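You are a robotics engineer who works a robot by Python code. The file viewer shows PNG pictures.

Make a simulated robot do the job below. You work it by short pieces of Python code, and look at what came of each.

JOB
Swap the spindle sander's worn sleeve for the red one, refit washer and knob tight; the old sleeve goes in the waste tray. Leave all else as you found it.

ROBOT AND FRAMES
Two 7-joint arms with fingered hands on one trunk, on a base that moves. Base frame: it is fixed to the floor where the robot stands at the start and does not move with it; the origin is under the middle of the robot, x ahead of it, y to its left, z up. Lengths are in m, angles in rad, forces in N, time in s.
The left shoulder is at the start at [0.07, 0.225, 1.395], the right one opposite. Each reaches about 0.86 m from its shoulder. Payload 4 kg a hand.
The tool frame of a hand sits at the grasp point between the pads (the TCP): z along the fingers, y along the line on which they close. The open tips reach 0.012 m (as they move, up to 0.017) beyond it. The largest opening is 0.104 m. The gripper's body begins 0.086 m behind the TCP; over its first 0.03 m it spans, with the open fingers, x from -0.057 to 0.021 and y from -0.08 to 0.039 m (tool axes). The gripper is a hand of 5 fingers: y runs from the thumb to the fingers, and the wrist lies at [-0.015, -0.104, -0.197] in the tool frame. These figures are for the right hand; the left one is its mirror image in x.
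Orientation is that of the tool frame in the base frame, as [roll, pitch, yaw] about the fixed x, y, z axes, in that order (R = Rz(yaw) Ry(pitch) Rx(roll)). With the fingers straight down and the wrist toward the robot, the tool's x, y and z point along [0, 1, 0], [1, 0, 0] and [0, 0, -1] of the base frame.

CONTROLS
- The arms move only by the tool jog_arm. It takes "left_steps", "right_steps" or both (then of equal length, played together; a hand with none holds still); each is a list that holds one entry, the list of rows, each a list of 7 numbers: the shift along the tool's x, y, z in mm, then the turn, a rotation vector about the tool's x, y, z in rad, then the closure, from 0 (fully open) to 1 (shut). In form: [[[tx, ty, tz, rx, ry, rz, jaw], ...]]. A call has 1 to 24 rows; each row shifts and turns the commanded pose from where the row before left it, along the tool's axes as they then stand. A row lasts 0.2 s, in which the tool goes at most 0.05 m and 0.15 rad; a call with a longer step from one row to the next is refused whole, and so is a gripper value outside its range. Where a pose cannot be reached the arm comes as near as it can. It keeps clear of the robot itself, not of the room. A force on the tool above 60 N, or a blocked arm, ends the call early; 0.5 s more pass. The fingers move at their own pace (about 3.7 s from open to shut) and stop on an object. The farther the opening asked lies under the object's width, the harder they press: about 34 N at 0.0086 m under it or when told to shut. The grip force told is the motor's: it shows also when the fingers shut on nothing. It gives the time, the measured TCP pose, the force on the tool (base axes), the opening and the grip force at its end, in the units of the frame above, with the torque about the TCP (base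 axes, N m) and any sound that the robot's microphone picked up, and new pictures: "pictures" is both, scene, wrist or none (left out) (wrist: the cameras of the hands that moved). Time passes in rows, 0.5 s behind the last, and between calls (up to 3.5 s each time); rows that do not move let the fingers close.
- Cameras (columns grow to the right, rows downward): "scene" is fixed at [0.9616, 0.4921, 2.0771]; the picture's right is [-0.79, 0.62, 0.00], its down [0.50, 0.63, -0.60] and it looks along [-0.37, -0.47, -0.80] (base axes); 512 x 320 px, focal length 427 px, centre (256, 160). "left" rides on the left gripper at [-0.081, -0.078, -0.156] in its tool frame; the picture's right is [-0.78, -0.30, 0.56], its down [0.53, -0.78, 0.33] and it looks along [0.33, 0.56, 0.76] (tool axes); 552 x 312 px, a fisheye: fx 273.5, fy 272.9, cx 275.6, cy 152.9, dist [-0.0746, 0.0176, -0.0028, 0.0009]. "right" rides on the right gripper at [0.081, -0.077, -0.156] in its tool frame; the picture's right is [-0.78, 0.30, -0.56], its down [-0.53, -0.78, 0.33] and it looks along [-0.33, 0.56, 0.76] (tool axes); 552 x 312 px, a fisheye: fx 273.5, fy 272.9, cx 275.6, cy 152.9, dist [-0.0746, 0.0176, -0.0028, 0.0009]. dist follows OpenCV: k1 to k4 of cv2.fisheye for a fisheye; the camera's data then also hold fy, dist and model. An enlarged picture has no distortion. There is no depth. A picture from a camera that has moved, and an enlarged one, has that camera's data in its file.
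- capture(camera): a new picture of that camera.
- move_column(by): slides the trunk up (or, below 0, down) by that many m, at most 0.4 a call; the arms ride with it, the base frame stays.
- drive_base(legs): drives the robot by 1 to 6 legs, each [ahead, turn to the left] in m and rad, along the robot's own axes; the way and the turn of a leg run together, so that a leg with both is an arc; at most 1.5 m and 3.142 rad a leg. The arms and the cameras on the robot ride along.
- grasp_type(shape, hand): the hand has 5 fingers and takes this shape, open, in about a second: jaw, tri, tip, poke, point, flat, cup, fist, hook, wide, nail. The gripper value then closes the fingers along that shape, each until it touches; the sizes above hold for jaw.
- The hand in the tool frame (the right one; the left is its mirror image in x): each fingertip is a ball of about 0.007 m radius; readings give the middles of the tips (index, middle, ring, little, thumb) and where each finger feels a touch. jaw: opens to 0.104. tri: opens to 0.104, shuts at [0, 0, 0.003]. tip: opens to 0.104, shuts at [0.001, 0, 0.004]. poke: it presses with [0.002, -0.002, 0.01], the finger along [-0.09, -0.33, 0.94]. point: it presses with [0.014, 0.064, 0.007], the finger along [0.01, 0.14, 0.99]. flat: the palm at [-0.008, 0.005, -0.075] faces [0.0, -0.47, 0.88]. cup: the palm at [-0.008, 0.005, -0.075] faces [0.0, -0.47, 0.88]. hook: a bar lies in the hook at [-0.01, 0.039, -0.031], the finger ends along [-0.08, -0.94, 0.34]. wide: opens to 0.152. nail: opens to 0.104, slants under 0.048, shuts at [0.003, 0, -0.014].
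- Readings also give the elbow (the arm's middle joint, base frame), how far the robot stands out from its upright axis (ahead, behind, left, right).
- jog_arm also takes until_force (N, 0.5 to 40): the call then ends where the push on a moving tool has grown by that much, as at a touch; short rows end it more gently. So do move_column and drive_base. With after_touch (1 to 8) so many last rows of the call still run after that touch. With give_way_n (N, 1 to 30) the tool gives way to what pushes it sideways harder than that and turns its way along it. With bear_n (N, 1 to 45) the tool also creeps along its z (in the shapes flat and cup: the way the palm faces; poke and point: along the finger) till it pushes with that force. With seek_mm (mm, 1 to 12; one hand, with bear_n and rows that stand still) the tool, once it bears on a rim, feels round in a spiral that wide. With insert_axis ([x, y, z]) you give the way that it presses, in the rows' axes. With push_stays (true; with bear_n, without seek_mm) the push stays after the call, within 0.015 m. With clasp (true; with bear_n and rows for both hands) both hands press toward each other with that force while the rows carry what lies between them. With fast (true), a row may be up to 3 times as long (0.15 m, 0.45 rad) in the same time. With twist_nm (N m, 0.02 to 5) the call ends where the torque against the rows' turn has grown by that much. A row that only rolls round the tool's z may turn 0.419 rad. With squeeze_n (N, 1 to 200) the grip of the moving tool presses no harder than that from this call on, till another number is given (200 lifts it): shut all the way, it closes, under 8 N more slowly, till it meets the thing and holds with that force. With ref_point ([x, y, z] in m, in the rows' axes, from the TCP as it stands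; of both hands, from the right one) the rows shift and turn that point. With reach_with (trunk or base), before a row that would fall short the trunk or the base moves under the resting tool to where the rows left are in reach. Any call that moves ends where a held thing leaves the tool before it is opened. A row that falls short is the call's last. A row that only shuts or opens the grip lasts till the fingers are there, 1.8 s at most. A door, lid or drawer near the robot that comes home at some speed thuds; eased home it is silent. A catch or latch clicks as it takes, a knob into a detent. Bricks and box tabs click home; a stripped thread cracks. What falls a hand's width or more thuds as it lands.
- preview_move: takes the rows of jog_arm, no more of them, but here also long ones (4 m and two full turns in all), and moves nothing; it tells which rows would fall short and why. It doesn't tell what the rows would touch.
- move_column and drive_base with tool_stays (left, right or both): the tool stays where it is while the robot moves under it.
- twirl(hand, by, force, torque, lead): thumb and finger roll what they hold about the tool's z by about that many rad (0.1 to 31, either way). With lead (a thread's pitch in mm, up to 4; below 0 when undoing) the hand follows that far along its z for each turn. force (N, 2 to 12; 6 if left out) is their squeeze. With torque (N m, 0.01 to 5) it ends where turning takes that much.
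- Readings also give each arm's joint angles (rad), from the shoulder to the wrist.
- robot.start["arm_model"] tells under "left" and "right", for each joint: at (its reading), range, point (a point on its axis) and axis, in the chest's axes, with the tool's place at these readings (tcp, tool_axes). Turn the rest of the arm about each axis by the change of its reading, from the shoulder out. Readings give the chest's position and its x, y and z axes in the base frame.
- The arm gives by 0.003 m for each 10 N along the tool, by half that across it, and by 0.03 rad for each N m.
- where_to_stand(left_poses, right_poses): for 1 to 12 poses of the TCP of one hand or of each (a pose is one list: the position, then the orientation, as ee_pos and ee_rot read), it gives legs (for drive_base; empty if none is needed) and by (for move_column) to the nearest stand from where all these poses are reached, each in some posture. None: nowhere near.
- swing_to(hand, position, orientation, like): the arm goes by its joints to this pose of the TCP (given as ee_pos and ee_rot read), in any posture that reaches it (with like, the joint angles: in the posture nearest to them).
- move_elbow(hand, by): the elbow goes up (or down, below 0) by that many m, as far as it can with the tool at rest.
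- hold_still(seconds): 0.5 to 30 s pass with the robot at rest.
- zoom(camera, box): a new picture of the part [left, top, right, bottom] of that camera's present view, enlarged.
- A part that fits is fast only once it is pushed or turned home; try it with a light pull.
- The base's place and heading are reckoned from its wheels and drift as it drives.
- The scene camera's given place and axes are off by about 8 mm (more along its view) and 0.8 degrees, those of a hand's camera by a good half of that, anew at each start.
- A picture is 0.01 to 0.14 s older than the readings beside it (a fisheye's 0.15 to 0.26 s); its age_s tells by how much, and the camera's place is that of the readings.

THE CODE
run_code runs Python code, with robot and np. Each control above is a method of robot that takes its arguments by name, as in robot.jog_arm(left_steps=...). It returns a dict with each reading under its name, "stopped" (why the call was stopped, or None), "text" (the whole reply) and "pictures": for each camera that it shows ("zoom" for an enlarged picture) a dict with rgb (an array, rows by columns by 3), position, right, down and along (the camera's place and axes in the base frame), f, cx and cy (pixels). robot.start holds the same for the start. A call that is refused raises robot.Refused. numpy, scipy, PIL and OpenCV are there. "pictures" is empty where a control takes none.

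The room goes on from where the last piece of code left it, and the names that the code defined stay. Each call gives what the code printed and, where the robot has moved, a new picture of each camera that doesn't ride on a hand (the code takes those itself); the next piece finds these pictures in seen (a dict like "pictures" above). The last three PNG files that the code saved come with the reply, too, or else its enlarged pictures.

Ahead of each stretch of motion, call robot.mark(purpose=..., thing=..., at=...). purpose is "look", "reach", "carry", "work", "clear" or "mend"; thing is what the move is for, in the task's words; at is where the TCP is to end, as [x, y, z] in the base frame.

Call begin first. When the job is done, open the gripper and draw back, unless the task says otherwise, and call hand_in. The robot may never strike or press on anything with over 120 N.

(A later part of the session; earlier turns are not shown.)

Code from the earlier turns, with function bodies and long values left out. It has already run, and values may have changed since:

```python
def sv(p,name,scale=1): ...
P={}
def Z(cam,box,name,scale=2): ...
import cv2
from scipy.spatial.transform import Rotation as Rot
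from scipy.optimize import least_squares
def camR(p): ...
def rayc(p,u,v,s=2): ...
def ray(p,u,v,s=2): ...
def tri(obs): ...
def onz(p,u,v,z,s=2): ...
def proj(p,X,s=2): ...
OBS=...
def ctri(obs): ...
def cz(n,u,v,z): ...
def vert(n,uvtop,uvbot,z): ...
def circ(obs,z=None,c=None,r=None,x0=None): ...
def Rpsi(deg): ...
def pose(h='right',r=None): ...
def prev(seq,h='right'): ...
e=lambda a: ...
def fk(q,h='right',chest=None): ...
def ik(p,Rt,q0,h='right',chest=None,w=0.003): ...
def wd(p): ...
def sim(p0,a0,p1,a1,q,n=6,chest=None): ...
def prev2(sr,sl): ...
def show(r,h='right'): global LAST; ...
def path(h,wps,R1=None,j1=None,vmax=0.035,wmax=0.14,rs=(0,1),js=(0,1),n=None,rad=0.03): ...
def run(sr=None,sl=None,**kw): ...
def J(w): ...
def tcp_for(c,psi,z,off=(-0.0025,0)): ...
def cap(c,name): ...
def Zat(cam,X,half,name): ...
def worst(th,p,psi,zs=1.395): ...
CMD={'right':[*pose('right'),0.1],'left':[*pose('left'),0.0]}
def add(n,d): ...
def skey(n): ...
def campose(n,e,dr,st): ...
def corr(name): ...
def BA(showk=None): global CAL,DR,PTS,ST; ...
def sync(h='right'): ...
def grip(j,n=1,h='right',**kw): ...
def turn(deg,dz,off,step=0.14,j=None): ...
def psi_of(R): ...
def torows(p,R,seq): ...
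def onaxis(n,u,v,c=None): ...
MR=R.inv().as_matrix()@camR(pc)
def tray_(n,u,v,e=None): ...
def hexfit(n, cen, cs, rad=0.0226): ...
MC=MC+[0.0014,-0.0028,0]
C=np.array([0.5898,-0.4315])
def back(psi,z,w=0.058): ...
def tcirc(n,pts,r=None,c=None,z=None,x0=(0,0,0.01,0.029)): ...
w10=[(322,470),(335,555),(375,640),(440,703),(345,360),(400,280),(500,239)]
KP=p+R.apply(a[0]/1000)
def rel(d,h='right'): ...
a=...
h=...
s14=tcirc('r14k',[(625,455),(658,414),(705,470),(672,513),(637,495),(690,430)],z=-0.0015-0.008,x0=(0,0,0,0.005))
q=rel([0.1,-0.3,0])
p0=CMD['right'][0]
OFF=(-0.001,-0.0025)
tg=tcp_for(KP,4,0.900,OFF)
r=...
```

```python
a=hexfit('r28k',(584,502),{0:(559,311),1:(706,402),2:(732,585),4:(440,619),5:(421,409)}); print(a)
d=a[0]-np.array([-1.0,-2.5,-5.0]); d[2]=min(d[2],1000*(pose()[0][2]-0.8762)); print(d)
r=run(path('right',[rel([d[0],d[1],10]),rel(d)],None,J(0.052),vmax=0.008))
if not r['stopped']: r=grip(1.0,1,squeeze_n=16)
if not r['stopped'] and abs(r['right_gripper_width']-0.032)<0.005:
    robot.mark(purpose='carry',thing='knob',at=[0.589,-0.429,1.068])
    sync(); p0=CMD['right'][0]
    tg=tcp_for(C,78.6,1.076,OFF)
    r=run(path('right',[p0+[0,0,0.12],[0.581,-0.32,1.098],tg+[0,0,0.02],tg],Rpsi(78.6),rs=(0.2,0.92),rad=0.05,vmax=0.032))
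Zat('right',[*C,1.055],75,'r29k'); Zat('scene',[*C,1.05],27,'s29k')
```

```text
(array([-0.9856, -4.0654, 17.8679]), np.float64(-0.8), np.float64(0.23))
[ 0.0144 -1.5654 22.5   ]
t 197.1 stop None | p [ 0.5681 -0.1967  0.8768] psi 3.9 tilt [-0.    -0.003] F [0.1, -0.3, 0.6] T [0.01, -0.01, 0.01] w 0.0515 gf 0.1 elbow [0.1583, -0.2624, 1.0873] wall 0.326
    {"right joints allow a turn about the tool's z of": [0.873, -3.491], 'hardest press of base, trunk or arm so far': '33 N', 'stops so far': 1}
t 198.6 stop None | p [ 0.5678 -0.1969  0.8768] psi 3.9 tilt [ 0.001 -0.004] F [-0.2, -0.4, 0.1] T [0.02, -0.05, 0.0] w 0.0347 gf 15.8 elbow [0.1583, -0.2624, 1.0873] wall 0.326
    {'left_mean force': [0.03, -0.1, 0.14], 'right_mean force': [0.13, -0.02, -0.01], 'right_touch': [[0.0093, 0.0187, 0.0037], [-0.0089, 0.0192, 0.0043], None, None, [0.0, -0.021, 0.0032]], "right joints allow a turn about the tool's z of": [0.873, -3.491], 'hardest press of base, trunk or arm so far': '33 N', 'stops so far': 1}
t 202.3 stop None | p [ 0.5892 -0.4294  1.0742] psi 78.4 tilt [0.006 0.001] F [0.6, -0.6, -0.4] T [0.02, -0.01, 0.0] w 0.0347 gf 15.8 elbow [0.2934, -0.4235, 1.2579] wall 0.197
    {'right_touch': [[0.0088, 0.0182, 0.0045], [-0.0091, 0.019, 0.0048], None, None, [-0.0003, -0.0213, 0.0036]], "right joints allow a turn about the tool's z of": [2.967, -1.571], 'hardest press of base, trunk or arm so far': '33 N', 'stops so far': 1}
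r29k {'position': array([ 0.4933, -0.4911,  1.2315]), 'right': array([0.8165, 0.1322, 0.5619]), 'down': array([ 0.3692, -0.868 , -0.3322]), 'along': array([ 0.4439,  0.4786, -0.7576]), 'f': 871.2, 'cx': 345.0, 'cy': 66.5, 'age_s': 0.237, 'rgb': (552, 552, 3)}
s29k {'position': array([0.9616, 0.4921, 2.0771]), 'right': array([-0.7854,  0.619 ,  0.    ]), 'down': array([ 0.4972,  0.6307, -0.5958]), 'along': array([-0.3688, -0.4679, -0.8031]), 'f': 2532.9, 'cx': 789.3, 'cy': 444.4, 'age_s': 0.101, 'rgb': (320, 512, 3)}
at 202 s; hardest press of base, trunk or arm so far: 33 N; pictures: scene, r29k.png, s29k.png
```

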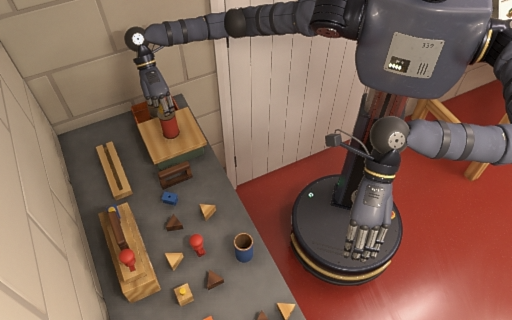

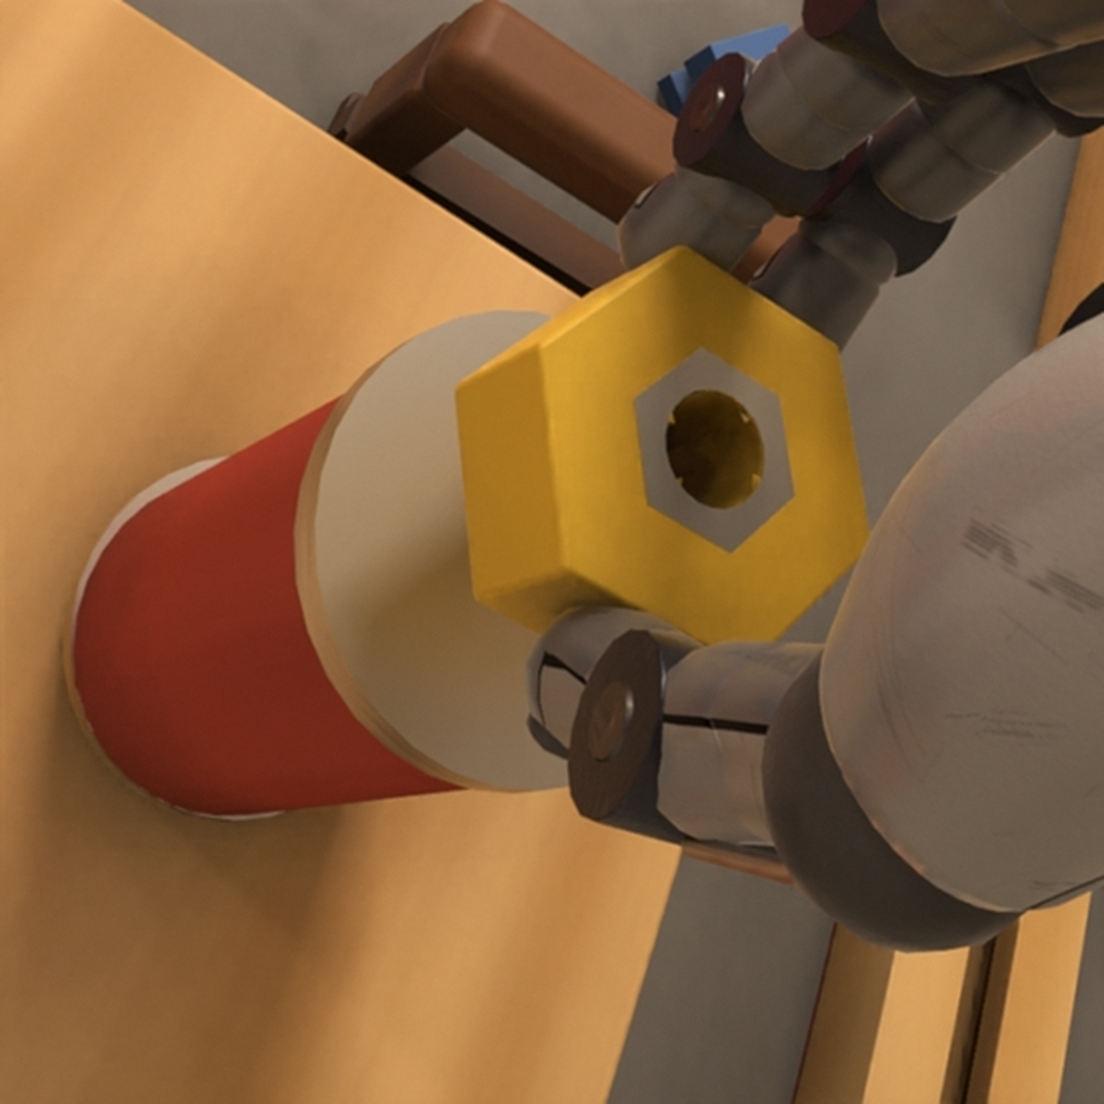

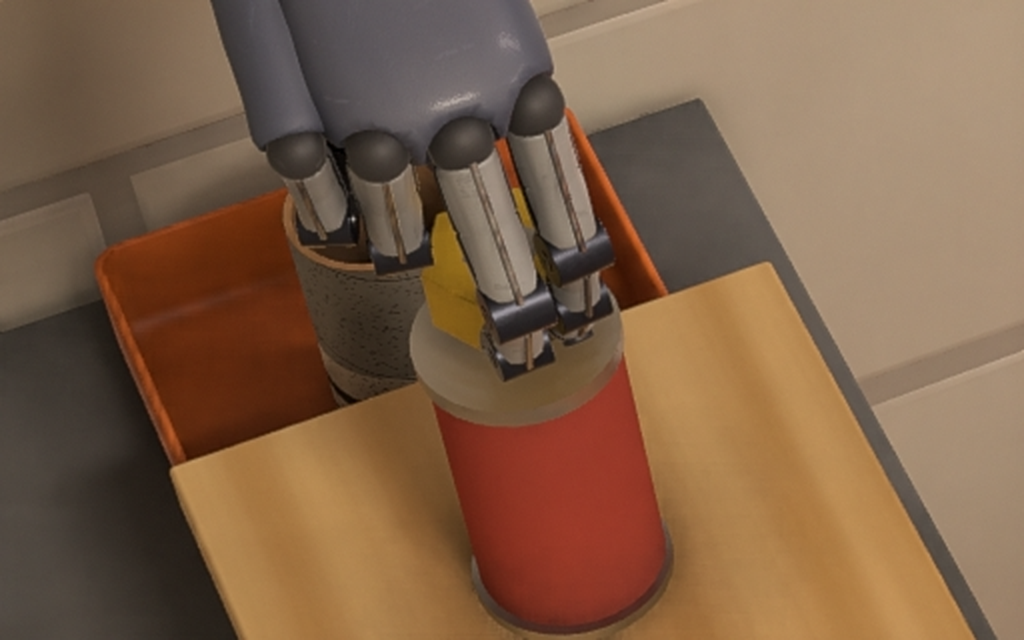

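```python
a=hexfit('r29k',(715,449),{0:(681,245),1:(839,347),2:(870,535),4:(565,566),5:(539,345)}); print(a)
w29=[(510,311),(440,325),(370,378),(330,450),(314,540),(332,635),(385,722),(460,777),(530,790)]
print(tcirc('r29k',w29,r=0.02875),tcirc('r29k',w29,z=1.0745-1.0465))
print('ref',tcirc('r10k',w10,r=0.02875),tcirc('r10k',w10,z=1.0665-1.0465))
# knob bottom corners
for uv,an in [((455,389),0),((476,599),-60)]:
    o,d=tray_('r29k',*uv); x=o+d*(a[0][2]/1000+0.019-o[2])/d[2]; an=np.radians(an+a[1]); print(1000*(x[:2]-0.0228*np.array([np.cos(an),np.sin(an)])))
a10=hexfit('r10k',(673,436),{0:(637,231),1:(794,327),4:(526,564),5:(496,338)})
for uv,an in [((412,376),0),((437,593),-60)]:
    o,d=tray_('r10k',*uv); x=o+d*(a10[0][2]/1000+0.019-o[2])/d[2]; an=np.radians(an+a10[1]); print('ref',1000*(x[:2]-0.0228*np.array([np.cos(an),np.sin(an)])))
p,R=pose(); print(R.inv().apply(np.array([*C,1.054])-p))
print(tcirc('r29k',[(226,458),(160,478),(105,530),(76,600),(100,745),(160,803),(235,821)],z=1.0745-0.9505,r=0.0289),tcirc('r10k',[(200,406),(130,433),(78,495),(55,580),(85,690),(150,755),(230,776)],z=1.0665-0.9505,r=0.0289))
```

```text
(array([-0.2899, -0.3955, -4.5835]), np.float64(-1.0), np.float64(0.65))
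(array([-1.5292, -4.2364, 33.1822, 28.75  ]), np.float64(0.13)) (array([ 0.749 , -6.2746, 28.    , 27.9612]), np.float64(0.13))
ref (array([-0.8586, -3.6318, 18.0875, 28.75  ]), np.float64(0.19)) (array([-1.7605, -2.8092, 20.    , 29.0626]), np.float64(0.19))
[-0.3572 -0.8035]
[-0.2301 -0.7117]
ref [-1.065  -3.3044]
ref [-1.1628 -3.6127]
[-0.0009 -0.002   0.0202]
(array([ -0.7365,  -5.4967, 124.    ,  28.9   ]), np.float64(0.64)) (array([ -1.7913,  -3.5136, 116.    ,  28.9   ]), np.float64(0.46))
at 202 s; hardest press of base, trunk or arm so far: 33 N; pictures: none, as the robot has not moved
```

```python
Z('right',[95,105,215,275],'r29a'); Z('right',[230,0,350,145],'r29b')
def track(n0,n1,uv,hw=14,sr=30):
    A=cv2.cvtColor(np.asarray(P[n0]['rgb']).astype(np.uint8),cv2.COLOR_RGB2LAB).astype(np.float32);B=cv2.cvtColor(np.asarray(P[n1]['rgb']).astype(np.uint8),cv2.COLOR_RGB2LAB).astype(np.float32)
    A=np.pad(A,((60,60),(60,60),(0,0)),'edge');B=np.pad(B,((60,60),(60,60),(0,0)),'edge')
    u,v=int(uv[0]/2)+60,int(uv[1]/2)+60
    m=cv2.matchTemplate(B[v-hw-sr:v+hw+sr,u-hw-sr:u+hw+sr],A[v-hw:v+hw,u-hw:u+hw],cv2.TM_CCOEFF_NORMED)
    j,i=np.unravel_index(m[1:-1,1:-1].argmax(),m[1:-1,1:-1].shape); j+=1;i+=1
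    di=0.5*(m[j,i-1]-m[j,i+1])/(m[j,i-1]-2*m[j,i]+m[j,i+1]);dj=0.5*(m[j-1,i]-m[j+1,i])/(m[j-1,i]-2*m[j,i]+m[j+1,i])
    return (uv[0]+2*(i+di-sr),uv[1]+2*(j+dj-sr)),m[j,i]
# points in the tool frame of station 6
data=[]
for k,ob in OBS.items():
    for o in ob:
        if o[0] in ('r6a','r6b') and k!='bh':
            n1=o[0].replace('r6','r29'); uv,sc=track(o[0],n1,o[1:])
            c,d=tray_(*o); X=c+d*np.linalg.norm(PTS[k]-corr(o[0])['position'])
            if sc>0.9: data.append((k,X,tray_(n1,*uv)[1]))
print(len(data))
w6=[(455,246),(375,272),(305,340),(270,470),(285,560),(325,648),(395,718)]
k6=hexfit('r6k',(607,456),{0:(577,249),1:(733,352),4:(452,575),5:(433,344)})[0]
W6=tcirc('r6k',w6,c=k6/1000); print(W6); W6=W6[0]/1000
def f(x):
    R=Rot.from_rotvec(x[3:]); r=[]
    for k,X,d in data:
        v=R.apply(X)+x[:3]-MC; r+=list((v/np.linalg.norm(v)-d)*1000)
    c=R.apply(W6[:3])+x[:3]
    for uv in w29:
        o,d=tray_('r29k',*uv); r.append((np.linalg.norm((o+d*(c[2]-o[2])/d[2]-c)[:2])-W6[3])*1500)
    return np.array(r)
s=least_squares(f,np.zeros(6),x_scale=0.01); print(s.x,np.abs(s.fun).max(),np.sqrt(np.diag(np.linalg.inv(s.jac.T@s.jac))))
print('washer in tool',1000*(Rot.from_rotvec(s.x[3:]).apply(W6[:3])+s.x[:3]))
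```

```text
r29a {'position': array([ 0.4933, -0.4911,  1.2315]), 'right': array([0.8165, 0.1322, 0.5619]), 'down': array([ 0.3692, -0.868 , -0.3322]), 'along': array([ 0.4439,  0.4786, -0.7576]), 'f': 658.8, 'cx': 651.6, 'cy': 144.1, 'age_s': 0.237, 'rgb': (552, 552, 3)}
r29b {'position': array([ 0.4933, -0.4911,  1.2315]), 'right': array([0.8165, 0.1322, 0.5619]), 'down': array([ 0.3692, -0.868 , -0.3322]), 'along': array([ 0.4439,  0.4786, -0.7576]), 'f': 860.7, 'cx': 219.6, 'cy': 576.9, 'age_s': 0.237, 'rgb': (552, 552, 3)}
2
(array([-1.1015, -2.6371, 12.0895, 28.5075]), np.float64(0.31))
[-0.0016 -0.0005  0.0261 -0.0407 -0.0114  0.0397] 1.4208009901422372 [0.0004 0.0005 0.0014 0.0033 0.0036 0.0021]
washer in tool [-2.7883 -2.7146 38.2484]
at 202 s; hardest press of base, trunk or arm so far: 33 N; pictures: r29a.png, r29b.png
```

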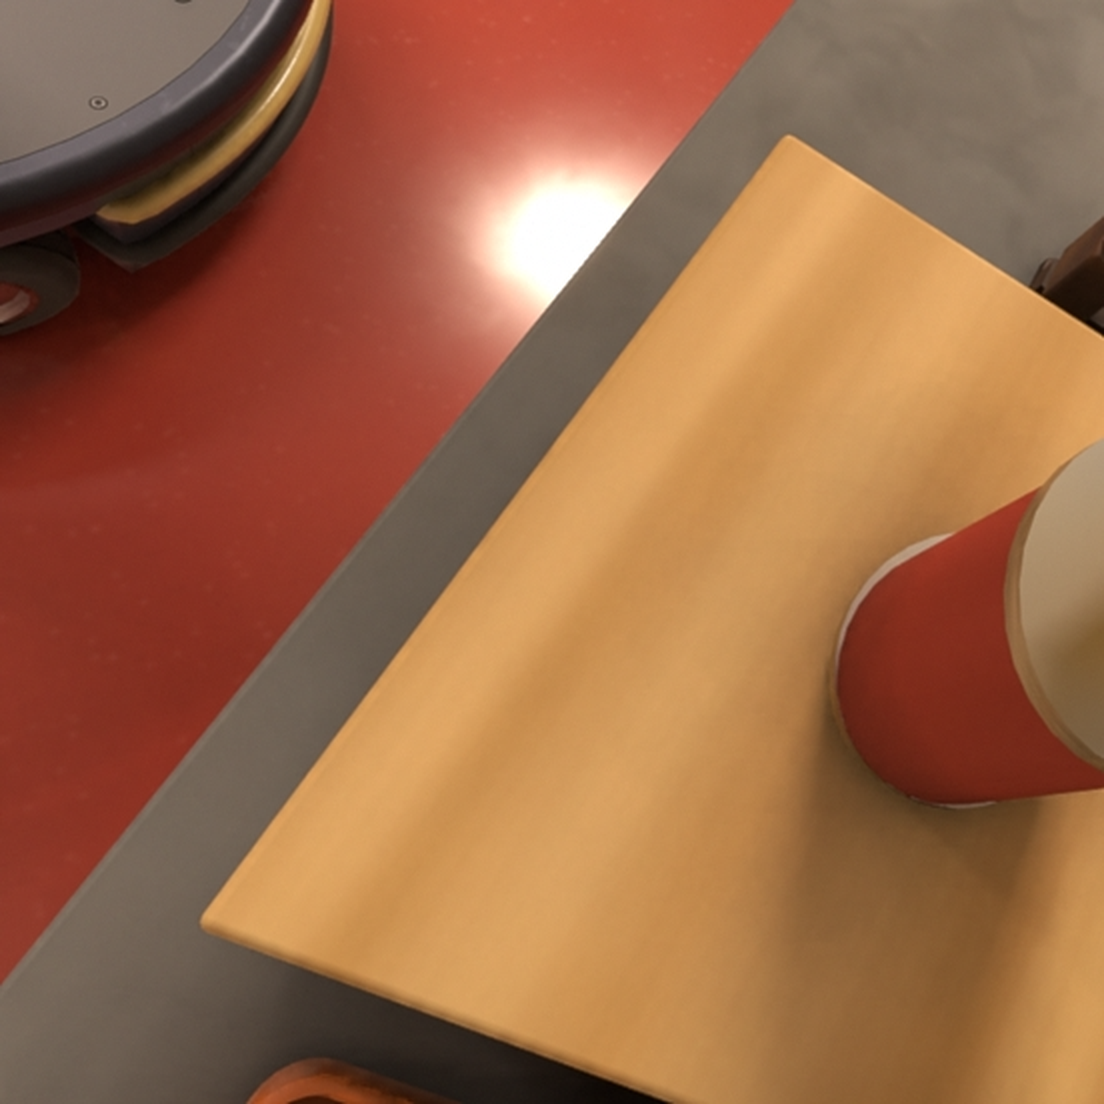

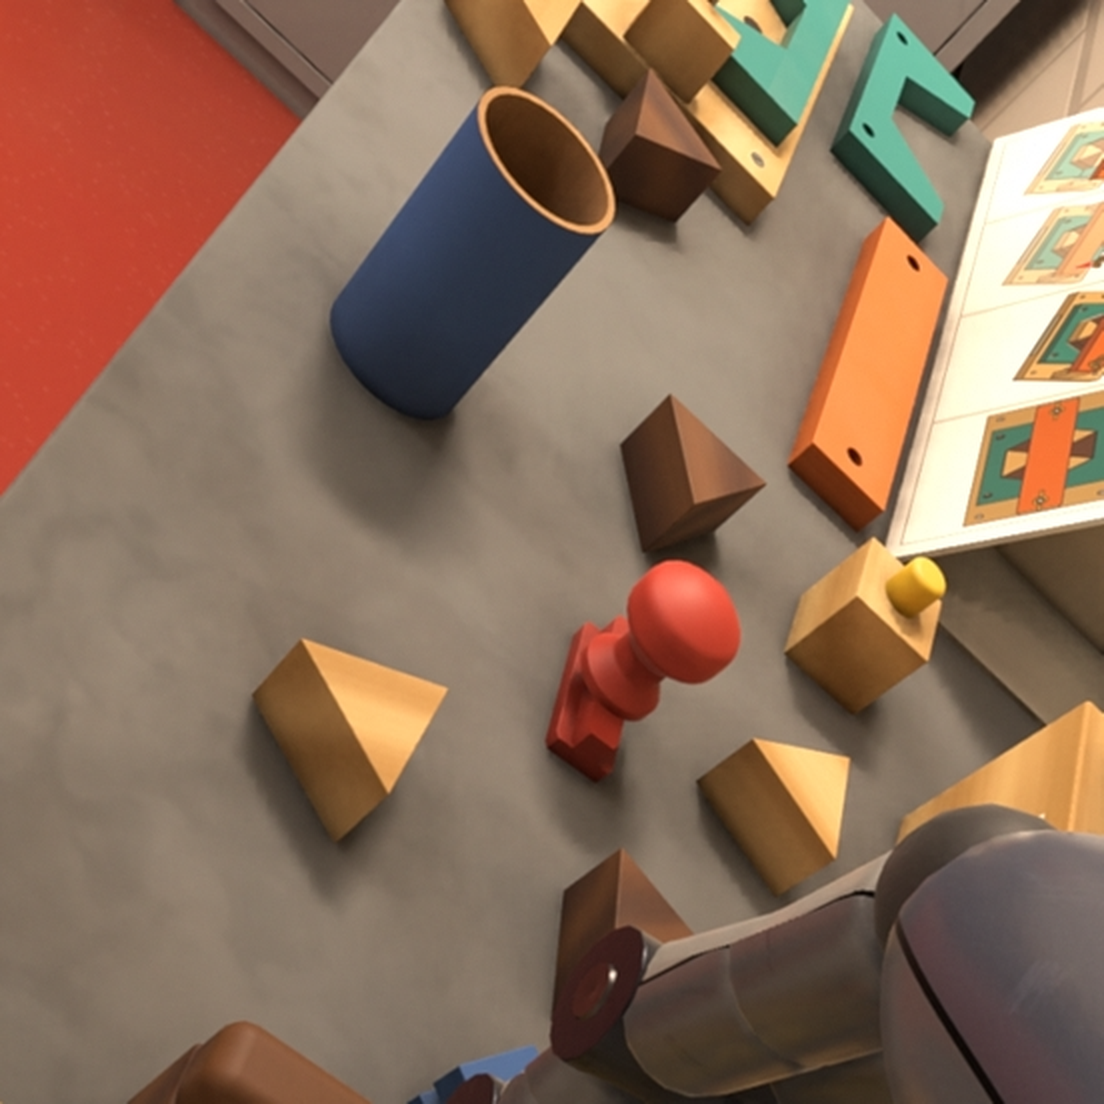

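```python
new={'r29a':{'Snl':(789,134),'Snr':(205,919)},'r29b':{'T1a':(389,792),'T1b':(302,639),'T1c':(449,689),'T2b':(621,849),'T3a':(836,859),'T3b':(753,738),'T3c':(851,757),'T4a':(694,508),'T4b':(672,394),'T4c':(766,484),'B1':(252,695),'B3':(620,446)}}
data=[]
for n1,dd in new.items():
    for k,uv in dd.items():
        o=[o for o in OBS[k] if o[0]==n1.replace('r29','r6')][0]
        c,d=tray_(*o); data.append((k,c+d*np.linalg.norm(PTS[k]-corr(o[0])['position']),tray_(n1,*uv)[1]))
s=least_squares(f,np.zeros(6),x_scale=0.01); print(s.x,np.abs(s.fun).max(),np.sqrt(np.diag(np.linalg.inv(s.jac.T@s.jac))))
print('washer in tool',1000*(Rot.from_rotvec(s.x[3:]).apply(W6[:3])+s.x[:3]))
O6={k:[o for o in v if o[0] in ('r6a','r6b')] for k,v in OBS.items()}
for k in OBS: OBS[k]=[o for o in OBS[k] if o[0] not in ('r6a','r6b')]
BA(['knob','B1','Snl','Snr'])
def pnp(obs):
    def g_(x):
        R=Rot.from_rotvec(x[3:])*Rpsi(78.4); r=[]
        for k,o in obs:
            v=R.inv().apply(PTS[k]-x[:3])-MC; r+=list((v/np.linalg.norm(v)-tray_(*o)[1])*1000)
        return np.array(r)
    s=least_squares(g_,[0.589,-0.429,1.07,0,0,0],x_scale=0.01); return s.x,np.abs(s.fun).max()
print('st6',pnp([(k,v[0]) for k,v in O6.items() if v]))
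print('st29',pnp([(k,(n,*uv)) for n,dd in new.items() for k,uv in dd.items()]))
```

```text
[-0.0006 -0.0011  0.022  -0.0022  0.0031  0.081 ] 0.9439448453796486 [0.0003 0.0002 0.0006 0.0012 0.0021 0.0007]
washer in tool [-1.4206 -3.8011 34.0622]
{'s': array([ 0.0016, -0.0056,  0.0002, -0.0046,  0.0062,  0.0022]), 'l': array([-0.0002,  0.0023,  0.0002,  0.0016, -0.0016,  0.0046]), 'r': array([-0.0006, -0.0008,  0.    , -0.0016, -0.0027,  0.0025])} drift [ 0.0012 -0.0038 -0.0055] sd r [0.0016 0.0011 0.002  0.0018 0.0017 0.0023]
Snl [ 0.5174 -0.3264  0.9441] sd [0.0013 0.0013 0.0043] res [0.5 0.5]
Snr [ 0.4798 -0.4999  0.9451] sd [0.0013 0.0018 0.0037] res [0.1 0.1]
B1 [ 0.6237 -0.1312  0.8601] sd [0.0012 0.001  0.0033] res [0.  0.1 0.3 0.3]
knob [ 0.5912 -0.4339  1.0643] sd [0.0009 0.0011 0.0028] res [0.1 0.6 0.3 0.7 0.4 0.1]
st6 (array([ 0.5897, -0.4309,  1.0571,  0.0111,  0.0001, -0.0839]), np.float64(1.1251744845189315))
st29 (array([ 0.5899, -0.4308,  1.0776,  0.0135,  0.0018, -0.0039]), np.float64(1.367377548130544))
at 202 s; hardest press of base, trunk or arm so far: 33 N; pictures: none, as the robot has not moved
```

```python
show(robot.hold_still(seconds=0.5))
Zat('right',[*C,1.055],75,'r30k'); Zat('scene',[*C,1.05],27,'s30k')
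```

```text
t 202.8 stop None | p [ 0.5894 -0.4291  1.0742] psi 78.3 tilt [ 0.006 -0.001] F [-0.3, -0.1, 0.1] T [-0.01, 0.0, 0.03] w 0.0347 gf 15.9 elbow [0.2934, -0.4235, 1.2579] wall 0.197
    {'left_mean force': [-0.17, 0.29, 0.21], 'right_mean force': [-0.24, -0.12, -0.18], 'right_touch': [[0.0092, 0.0194, 0.004], [-0.0096, 0.0191, 0.0047], None, None, [-0.0001, -0.0209, 0.0035]], 'hardest press of base, trunk or arm so far': '33 N', 'stops so far': 1}
r30k {'position': array([ 0.4931, -0.4886,  1.2303]), 'right': array([0.8157, 0.1339, 0.5628]), 'down': array([ 0.371 , -0.8675, -0.3313]), 'along': array([ 0.4438,  0.479 , -0.7573]), 'f': 866.2, 'cx': 333.3, 'cy': 52.9, 'age_s': 0.248, 'rgb': (552, 552, 3)}
s30k {'position': array([0.9616, 0.4921, 2.0771]), 'right': array([-0.7854,  0.619 ,  0.    ]), 'down': array([ 0.4972,  0.6307, -0.5958]), 'along': array([-0.3688, -0.4679, -0.8031]), 'f': 2532.9, 'cx': 789.3, 'cy': 444.4, 'age_s': 0.078, 'rgb': (320, 512, 3)}
at 203 s; hardest press of base, trunk or arm so far: 33 N; pictures: scene, r30k.png, s30k.png
```

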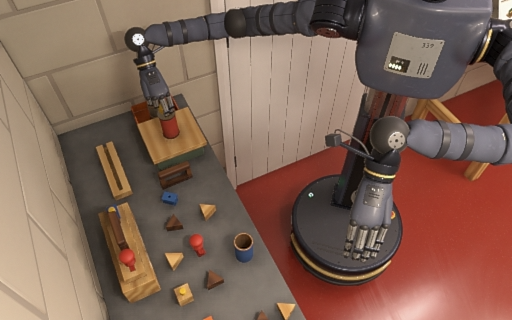

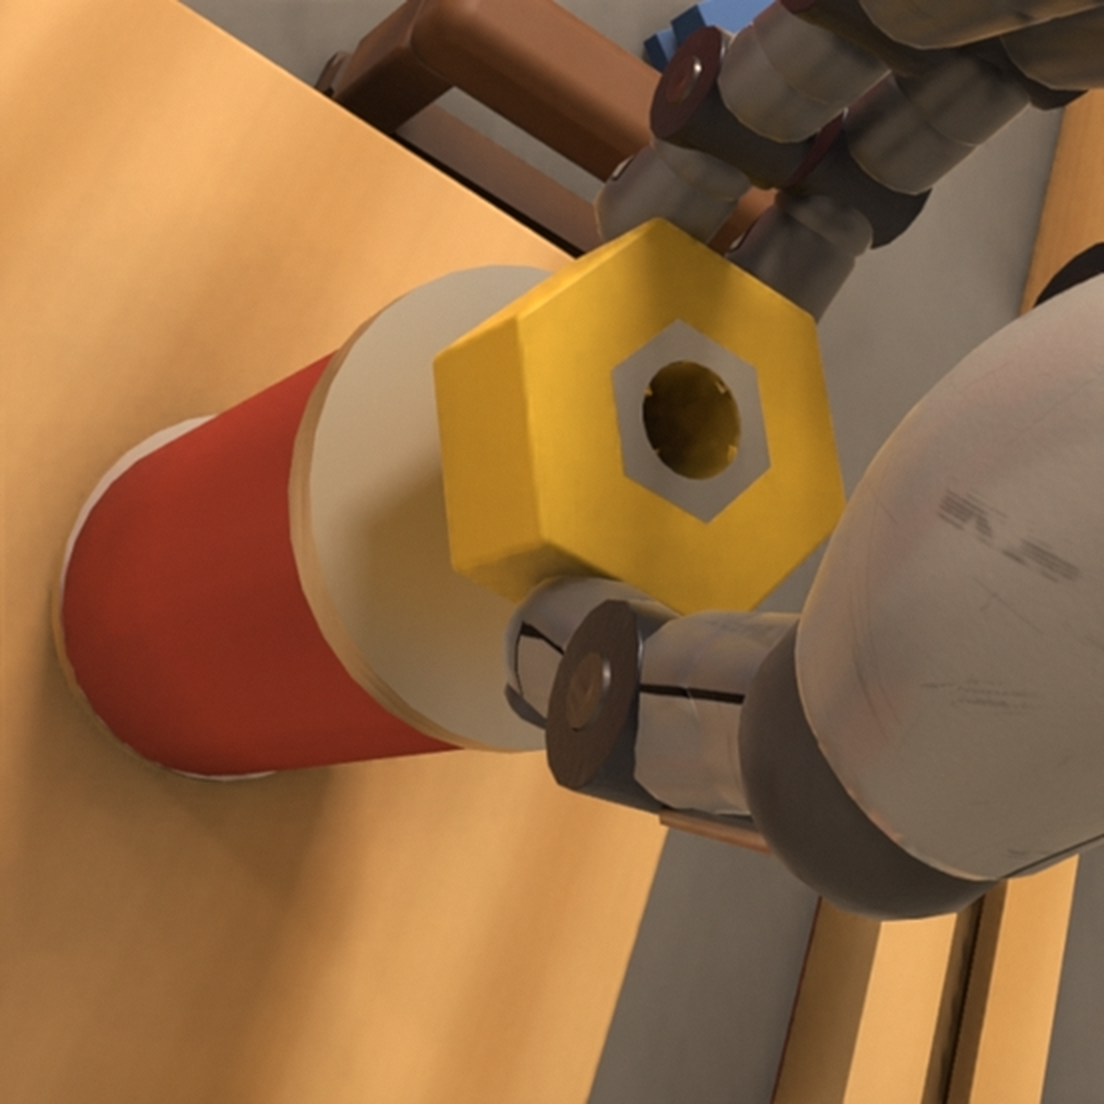

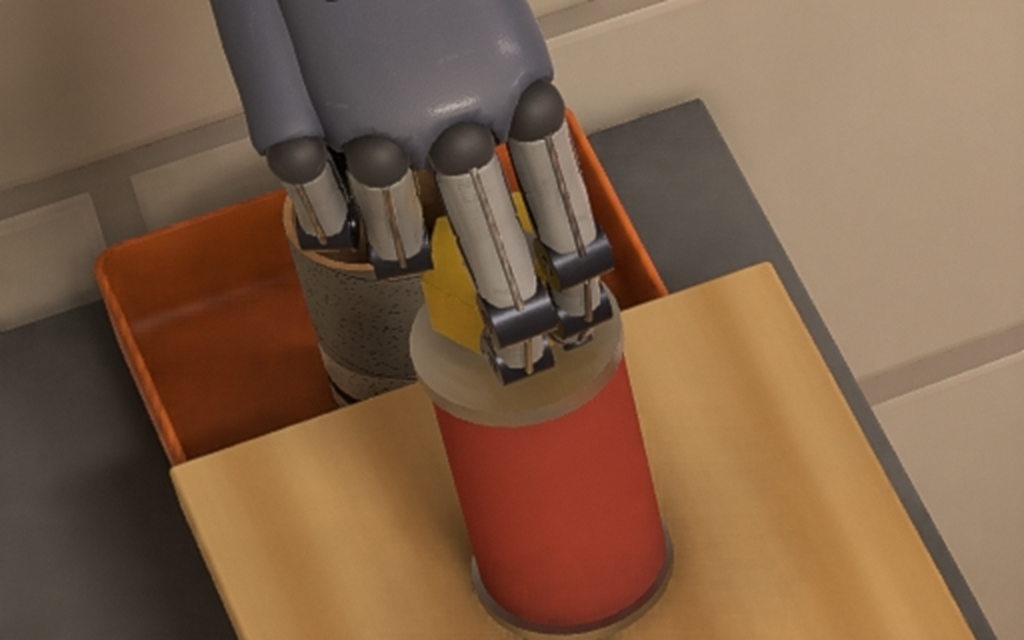

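```python
a=hexfit('r30k',(691,420),{0:(658,217),1:(815,319),2:(846,506),4:(543,537),5:(516,316)}); print(a)
w30=[(505,265),(435,280),(365,333),(326,405),(309,498),(327,593),(381,680),(456,738),(525,751)]
print(tcirc('r30k',w30,r=0.02875),tcirc('r30k',w30,z=1.0743-1.0465))
def refine(n,pts,cen,L=5):
    im=cv2.GaussianBlur(np.asarray(P[n]['rgb']).astype(np.float32),(0,0),0.7); from scipy.ndimage import map_coordinates as mc
    out=[]
    for uv in pts:
        uv=np.array(uv)/2; d=uv-np.array(cen)/2; d/=np.linalg.norm(d); t=np.arange(-L,L+.01,0.1)/2; Q=uv+t[:,None]*d-0.5
        v=np.stack([mc(im[...,c],[Q[:,1],Q[:,0]],order=3) for c in range(3)],1); gr=np.linalg.norm(np.gradient(v,axis=0),axis=1); out.append(2*(uv+t[gr.argmax()]*d))
    return out
def tproj(n,X):
    x=(np.atleast_2d(X)-MC)@MR; p=P[n]; return 2*np.stack([p['f']*x[:,0]/x[:,2]+p['cx'],p['f']*x[:,1]/x[:,2]+p['cy']],1)
def fine(n,w,a0,a1,r=0.02875):
    c=tcirc(n,w,r=r)[0]/1000; an=np.radians(np.linspace(a0,a1,40))
    pts=tproj(n,np.stack([c[0]+r*np.cos(an),c[1]+r*np.sin(an),c[2]+0*an],1)); return refine(n,pts,tproj(n,c[:3])[0])
pp=fine('r30k',w30,-105,52); print(np.round(pp[0]),np.round(pp[-1]),tcirc('r30k',pp,r=0.02875))
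pp=fine('r10k',w10,-72,55); print(tcirc('r10k',pp,r=0.02875),a10)
```

```text
(array([-0.1822, -0.5136, -4.7768]), np.float64(-1.0), np.float64(0.65))
(array([-0.7164, -4.0028, 27.0013, 28.75  ]), np.float64(0.2)) (array([-1.0732, -3.6783, 27.8   , 28.8734]), np.float64(0.2))
[503. 753.] [483. 266.] (array([-0.2015, -4.4117, 25.3918, 28.75  ]), np.float64(0.49))
(array([-1.1112, -3.1412, 19.2433, 28.75  ]), np.float64(0.49)) (array([-0.8874, -3.4011, -6.3182]), np.float64(-2.0), np.float64(0.29))
at 203 s; hardest press of base, trunk or arm so far: 33 N; pictures: none, as the robot has not moved
```

```python
q=rel([-0.5,-3.0,0])
sq=[(rel([-0.3,-1.8,0.5]),CMD['right'][1],1.0),(q-[0,0,0.0012],CMD['right'][1],1.0)]+[(q-[0,0,0.0012+0.0012*i],CMD['right'][1],1.0) for i in range(1,9)]
r=run(sq,until_force=3)
Zat('right',[*C,1.055],75,'r31k'); Zat('scene',[*C,1.05],27,'s31k')
```

```text
t 204.9 stop stopped in row 8 (right hand): the force on the tool changed by as much as was asked; the commanded pose now lies on the row's line, as far along as the tool got | p [ 0.5899 -0.4309  1.0681] psi 78.4 tilt [ 0.007 -0.001] F [0.9, 3.3, -1.8] T [0.03, 0.03, 0.0] w 0.0344 gf 15.8 elbow [0.292, -0.4265, 1.2583] wall 0.194
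    {'right_touch': [[0.0089, 0.0197, 0.0043], [-0.0085, 0.0196, 0.0041], None, None, [0.0004, -0.0195, 0.0026]], "right joints allow a turn about the tool's z of": [2.967, -1.571], 'hardest press of base, trunk or arm so far': '33 N', 'stops so far': 1, 'stopped in row 8 (right hand)': "the force on the tool changed by as much as was asked; the commanded pose now lies on the row's line, as far along as the tool got"}
r31k {'position': array([ 0.4921, -0.4915,  1.225 ]), 'right': array([0.8173, 0.1318, 0.561 ]), 'down': array([ 0.3682, -0.8683, -0.3324]), 'along': array([ 0.4432,  0.4783, -0.7582]), 'f': 878.9, 'cx': 309.9, 'cy': 70.9, 'age_s': 0.237, 'rgb': (552, 552, 3)}
s31k {'position': array([0.9616, 0.4921, 2.0771]), 'right': array([-0.7854,  0.619 ,  0.    ]), 'down': array([ 0.4972,  0.6307, -0.5958]), 'along': array([-0.3688, -0.4679, -0.8031]), 'f': 2532.9, 'cx': 789.3, 'cy': 444.4, 'age_s': 0.067, 'rgb': (320, 512, 3)}
at 205 s; hardest press of base, trunk or arm so far: 33 N; pictures: scene, r31k.png, s31k.png
```

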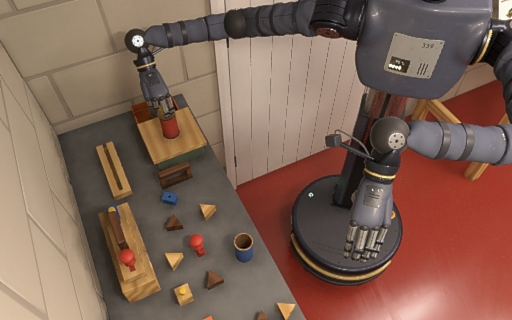

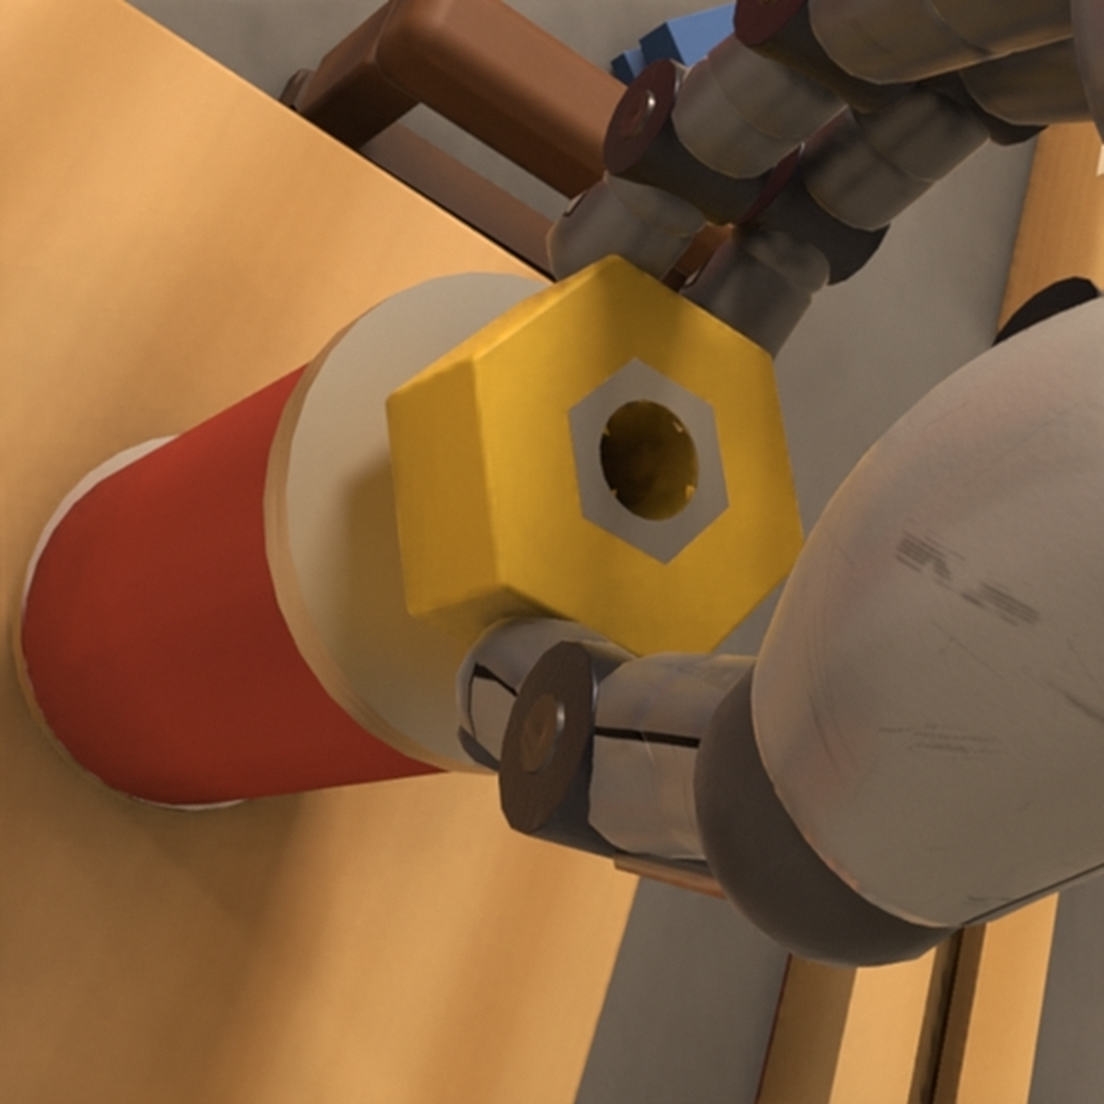

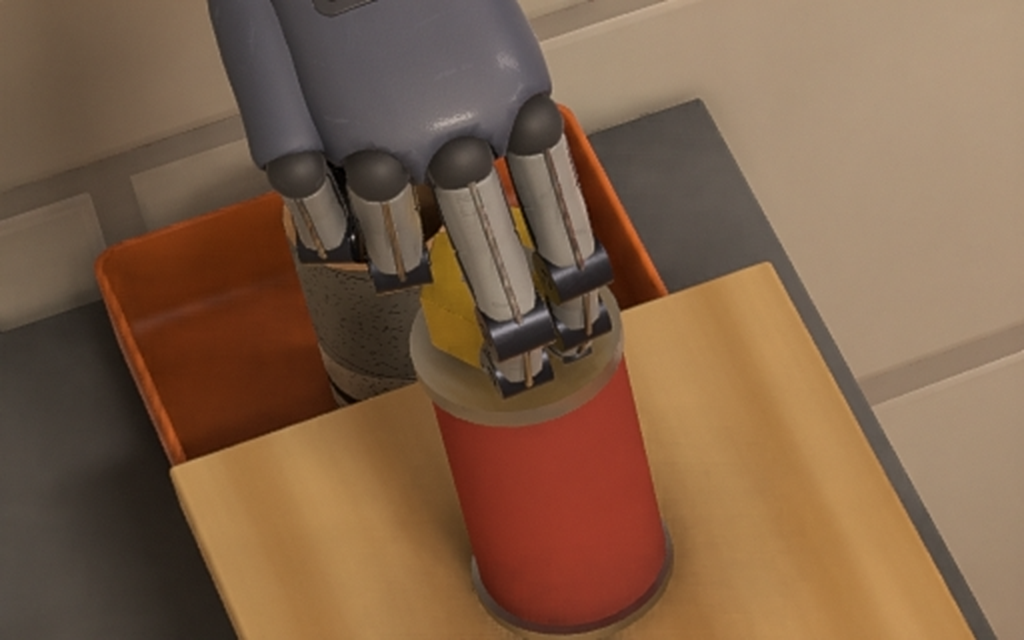

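```python
a=hexfit('r31k',(649,460),{0:(615,254),1:(773,357),2:(804,543),4:(499,583),5:(471,358)}); print(a)
w31=[(480,272),(410,288),(342,342),(303,415),(285,510),(303,605),(358,692),(435,752)]
b=tcirc('r31k',w31,c=a[0]/1000); print(tcirc('r31k',w31,r=0.02875),b)
robot.mark(purpose='work',thing='knob',at=[0.590,-0.4315,1.060])
if b[1]<1.0:
    r=run(turn(-180,-0.002,(-0.0004,-0.0003),step=0.14),twist_nm=0.25)
    TIN=180
Zat('right',[*C,1.055],75,'r32k'); Zat('scene',[*C,1.05],27,'s32k')
```

```text
(array([-0.7018, -0.1518, -4.653 ]), np.float64(-1.6), np.float64(0.77))
(array([-0.4223, -1.4463, 21.2051, 28.75  ]), np.float64(0.27)) (array([-0.7018, -0.1518, 24.1014, 28.5481]), np.float64(0.69))
t 210.0 stop None | p [ 0.5901 -0.4322  1.0665] psi -101.9 tilt [-0.005  0.008] F [1.5, -0.9, 1.0] T [-0.05, -0.02, 0.03] w 0.0335 gf 15.9 elbow [0.3222, -0.2798, 1.1261] wall 0.343
    {'right_touch': [[0.0078, 0.0191, 0.0036], [-0.0095, 0.0189, 0.0039], None, None, [-0.0002, -0.0214, 0.0031]], "right joints allow a turn about the tool's z of": [2.094, -4.538], 'hardest press of base, trunk or arm so far': '33 N', 'stops so far': 1}
r32k {'position': array([ 0.6867, -0.3753,  1.2238]), 'right': array([-0.8171, -0.1343,  0.5607]), 'down': array([-0.3666,  0.8716, -0.3253]), 'along': array([-0.445 , -0.4713, -0.7614]), 'f': 875.4, 'cx': 313.6, 'cy': 63.5, 'age_s': 0.229, 'rgb': (552, 552, 3)}
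s32k {'position': array([0.9616, 0.4921, 2.0771]), 'right': array([-0.7854,  0.619 ,  0.    ]), 'down': array([ 0.4972,  0.6307, -0.5958]), 'along': array([-0.3688, -0.4679, -0.8031]), 'f': 2532.9, 'cx': 789.3, 'cy': 444.4, 'age_s': 0.092, 'rgb': (320, 512, 3)}
at 210 s; hardest press of base, trunk or arm so far: 33 N; pictures: scene, r32k.png, s32k.png
```

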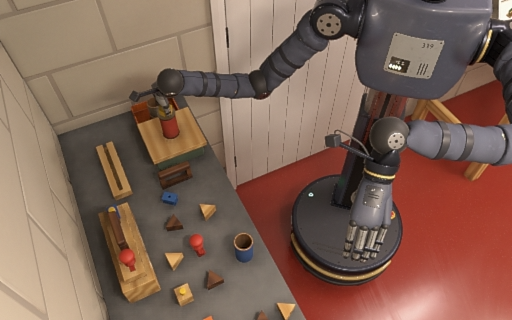

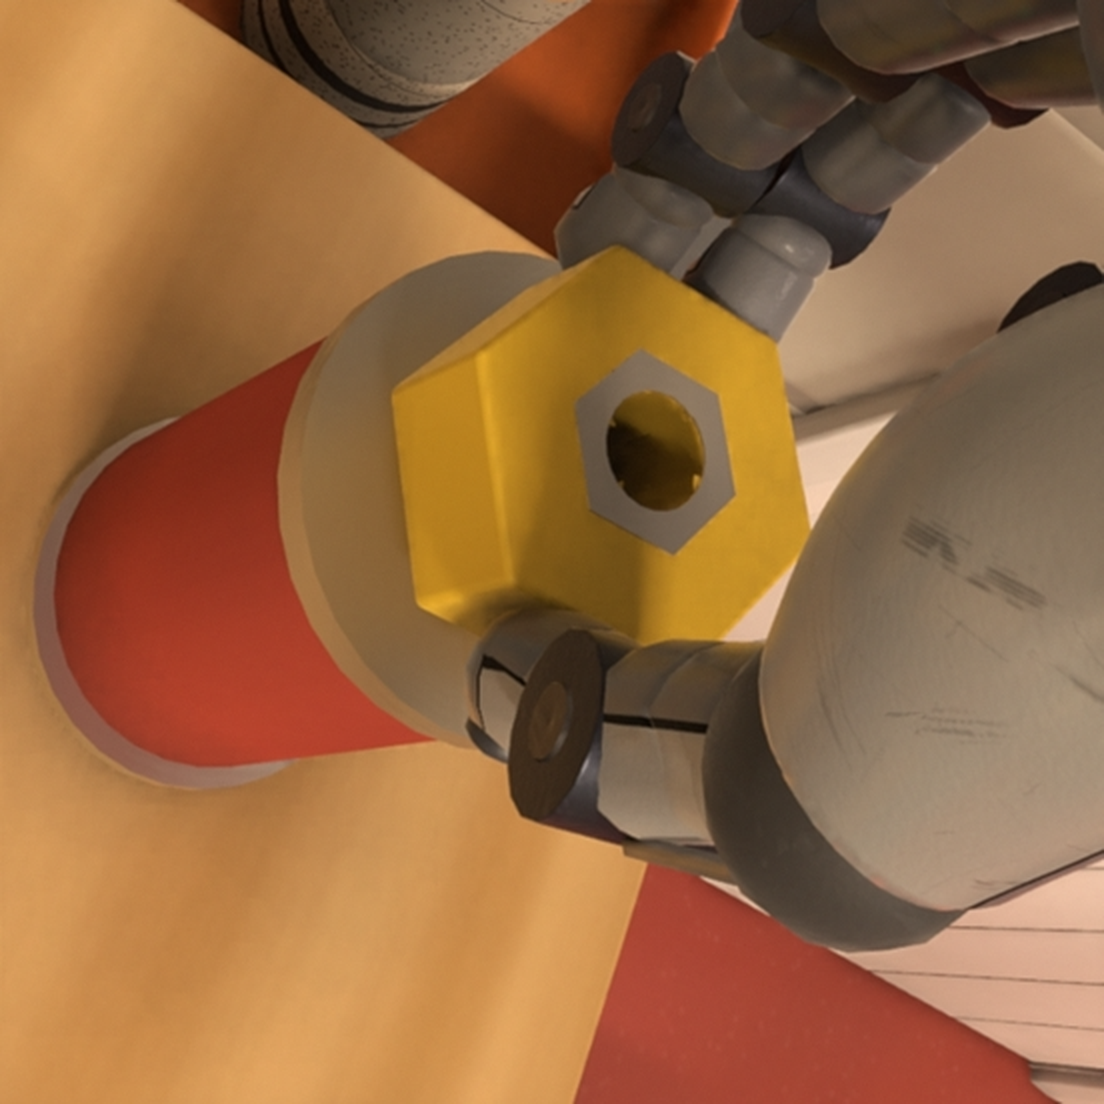

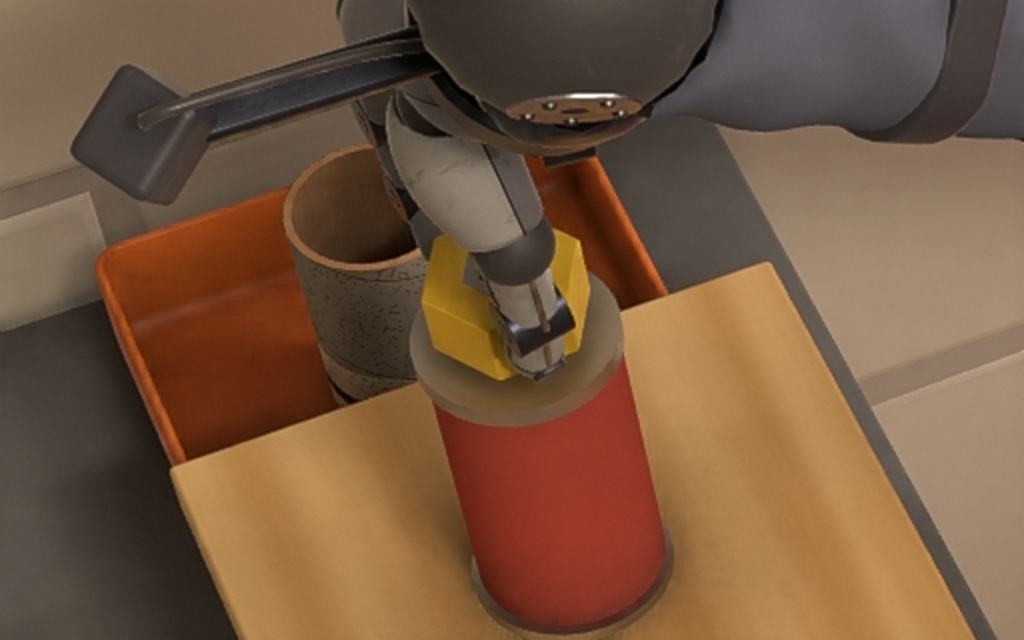

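```python
p0,R0,_=CMD['right']
r=run([(p0+[0,0,0.0013],R0,1.0),(p0+[0,0,0.0026],R0,1.0),(p0+[0,0,0.0026],R0,1.0),(p0+[0,0,0.0026],R0,1.0)])
fz=r.get('right_mean force',r['right_wrist_force'])[2]; print(fz,CMD['right'][0])
OFF=(-0.0008,-0.0015)
if fz<-1.5:
    ZK=1.0658
    for i in range(3):
        sq=back(79.5,ZK); sq.append((sq[-1][0],sq[-1][1],1.0))
        r=run(sq,squeeze_n=20)
        if r['stopped'] or abs(r['right_gripper_width']-0.032)>0.005: break
        r=run(turn(-180,-0.0009,OFF,step=0.145),twist_nm=0.25); TIN+=180; ZK-=0.00075
        print('TIN',TIN)
        if r['stopped']: break
Zat('right',[*C,1.055],75,'r33k'); Zat('scene',[*C,1.05],27,'s33k')
```

```text
t 210.8 stop None | p [ 0.5902 -0.4323  1.0669] psi -101.6 tilt [-0.007  0.007] F [-1.3, 0.6, -2.9] T [0.0, -0.01, 0.09] w 0.0335 gf 16.1 elbow [0.3254, -0.2711, 1.1277] wall 0.353
    {'left_mean force': [-0.26, 0.06, -0.23], 'right_mean force': [-0.73, -0.12, -2.23], 'right_touch': [[0.0074, 0.019, 0.0044], [-0.0084, 0.0187, 0.0037], None, None, [0.0001, -0.0207, 0.003]], "right joints allow a turn about the tool's z of": [2.094, -4.538], 'hardest press of base, trunk or arm so far': '33 N', 'stops so far': 1}
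-2.23 [ 0.5906 -0.4316  1.0687]
t 216.5 stop None | p [ 0.5882 -0.4301  1.0661] psi 79.8 tilt [-0.005  0.001] F [-0.8, 1.3, 0.9] T [0.01, -0.02, 0.05] w 0.0327 gf 20.4 elbow [0.3032, -0.4104, 1.2434] wall 0.212
    {'right_touch': [[0.0095, 0.0191, 0.0043], [-0.0092, 0.0187, 0.0047], None, None, [0.0006, -0.0216, 0.0032]], "right joints allow a turn about the tool's z of": [5.411, -1.396], 'hardest press of base, trunk or arm so far': '33 N', 'stops so far': 1}
t 221.3 stop None | p [ 0.5902 -0.4337  1.0645] psi -100.4 tilt [0.001 0.   ] F [1.1, -0.2, 0.3] T [-0.07, 0.0, 0.0] w 0.031 gf 20.1 elbow [0.3217, -0.2747, 1.1249] wall 0.348
    {'right_touch': [[0.0088, 0.0179, 0.0041], [-0.0095, 0.0179, 0.004], None, None, [-0.0001, -0.0223, 0.0029]], "right joints allow a turn about the tool's z of": [2.269, -4.538], 'hardest press of base, trunk or arm so far': '33 N', 'stops so far': 1}
TIN 360
t 227.0 stop None | p [ 0.5904 -0.4306  1.0669] psi 79.5 tilt [-0.004  0.005] F [0.4, 0.4, -0.2] T [0.0, -0.02, 0.06] w 0.0336 gf 19.9 elbow [0.2991, -0.4165, 1.2435] wall 0.205
    {'right_touch': [[0.009, 0.0184, 0.0043], [-0.0092, 0.0187, 0.0026], None, None, [0.0001, -0.0214, 0.0029]], "right joints allow a turn about the tool's z of": [5.411, -1.396], 'hardest press of base, trunk or arm so far': '33 N', 'stops so far': 1}
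t 231.8 stop None | p [ 0.5911 -0.4343  1.0649] psi -100.4 tilt [-0.004  0.002] F [-1.7, 1.1, -0.9] T [-0.07, 0.0, 0.03] w 0.0314 gf 20.1 elbow [0.3203, -0.2798, 1.1285] wall 0.343
    {'right_touch': [[0.0078, 0.0173, 0.0036], [-0.0088, 0.0192, 0.004], None, None, [-0.0004, -0.0206, 0.0035]], "right joints allow a turn about the tool's z of": [2.269, -4.538], 'hardest press of base, trunk or arm so far': '33 N', 'stops so far': 1}
TIN 540
t 237.5 stop None | p [ 0.5893 -0.432   1.0667] psi 79.4 tilt [-0.006  0.011] F [-0.7, 1.6, 0.1] T [-0.02, -0.01, 0.01] w 0.0328 gf 19.7 elbow [0.2997, -0.4198, 1.2481] wall 0.202
    {'right_touch': [[0.0092, 0.0191, 0.0042], [-0.0093, 0.0183, 0.0031], None, None, [0.0002, -0.0216, 0.003]], "right joints allow a turn about the tool's z of": [5.411, -1.396], 'hardest press of base, trunk or arm so far': '33 N', 'stops so far': 1}
t 242.8 stop None | p [ 0.5904 -0.4326  1.0658] psi -100.1 tilt [-0.001  0.005] F [0.5, -2.0, -0.8] T [-0.05, -0.02, 0.03] w 0.0308 gf 19.9 elbow [0.3139, -0.2899, 1.1312] wall 0.332
    {'right_touch': [[0.0092, 0.0181, 0.004], [-0.0091, 0.0199, 0.004], None, None, [0.0013, -0.021, 0.0024]], "right joints allow a turn about the tool's z of": [2.269, -4.538], 'hardest press of base, trunk or arm so far': '33 N', 'stops so far': 1}
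TIN 720
r33k {'position': array([ 0.6835, -0.3732,  1.2219]), 'right': array([-0.8153, -0.1562,  0.5575]), 'down': array([-0.3889,  0.8611, -0.3275]), 'along': array([-0.4288, -0.4839, -0.7629]), 'f': 875.4, 'cx': 313.6, 'cy': 63.5, 'age_s': 0.247, 'rgb': (552, 552, 3)}
s33k {'position': array([0.9616, 0.4921, 2.0771]), 'right': array([-0.7854,  0.619 ,  0.    ]), 'down': array([ 0.4972,  0.6307, -0.5958]), 'along': array([-0.3688, -0.4679, -0.8031]), 'f': 2532.9, 'cx': 789.3, 'cy': 444.4, 'age_s': 0.11, 'rgb': (320, 512, 3)}
at 243 s; hardest press of base, trunk or arm so far: 33 N; pictures: scene, r33k.png, s33k.png
```

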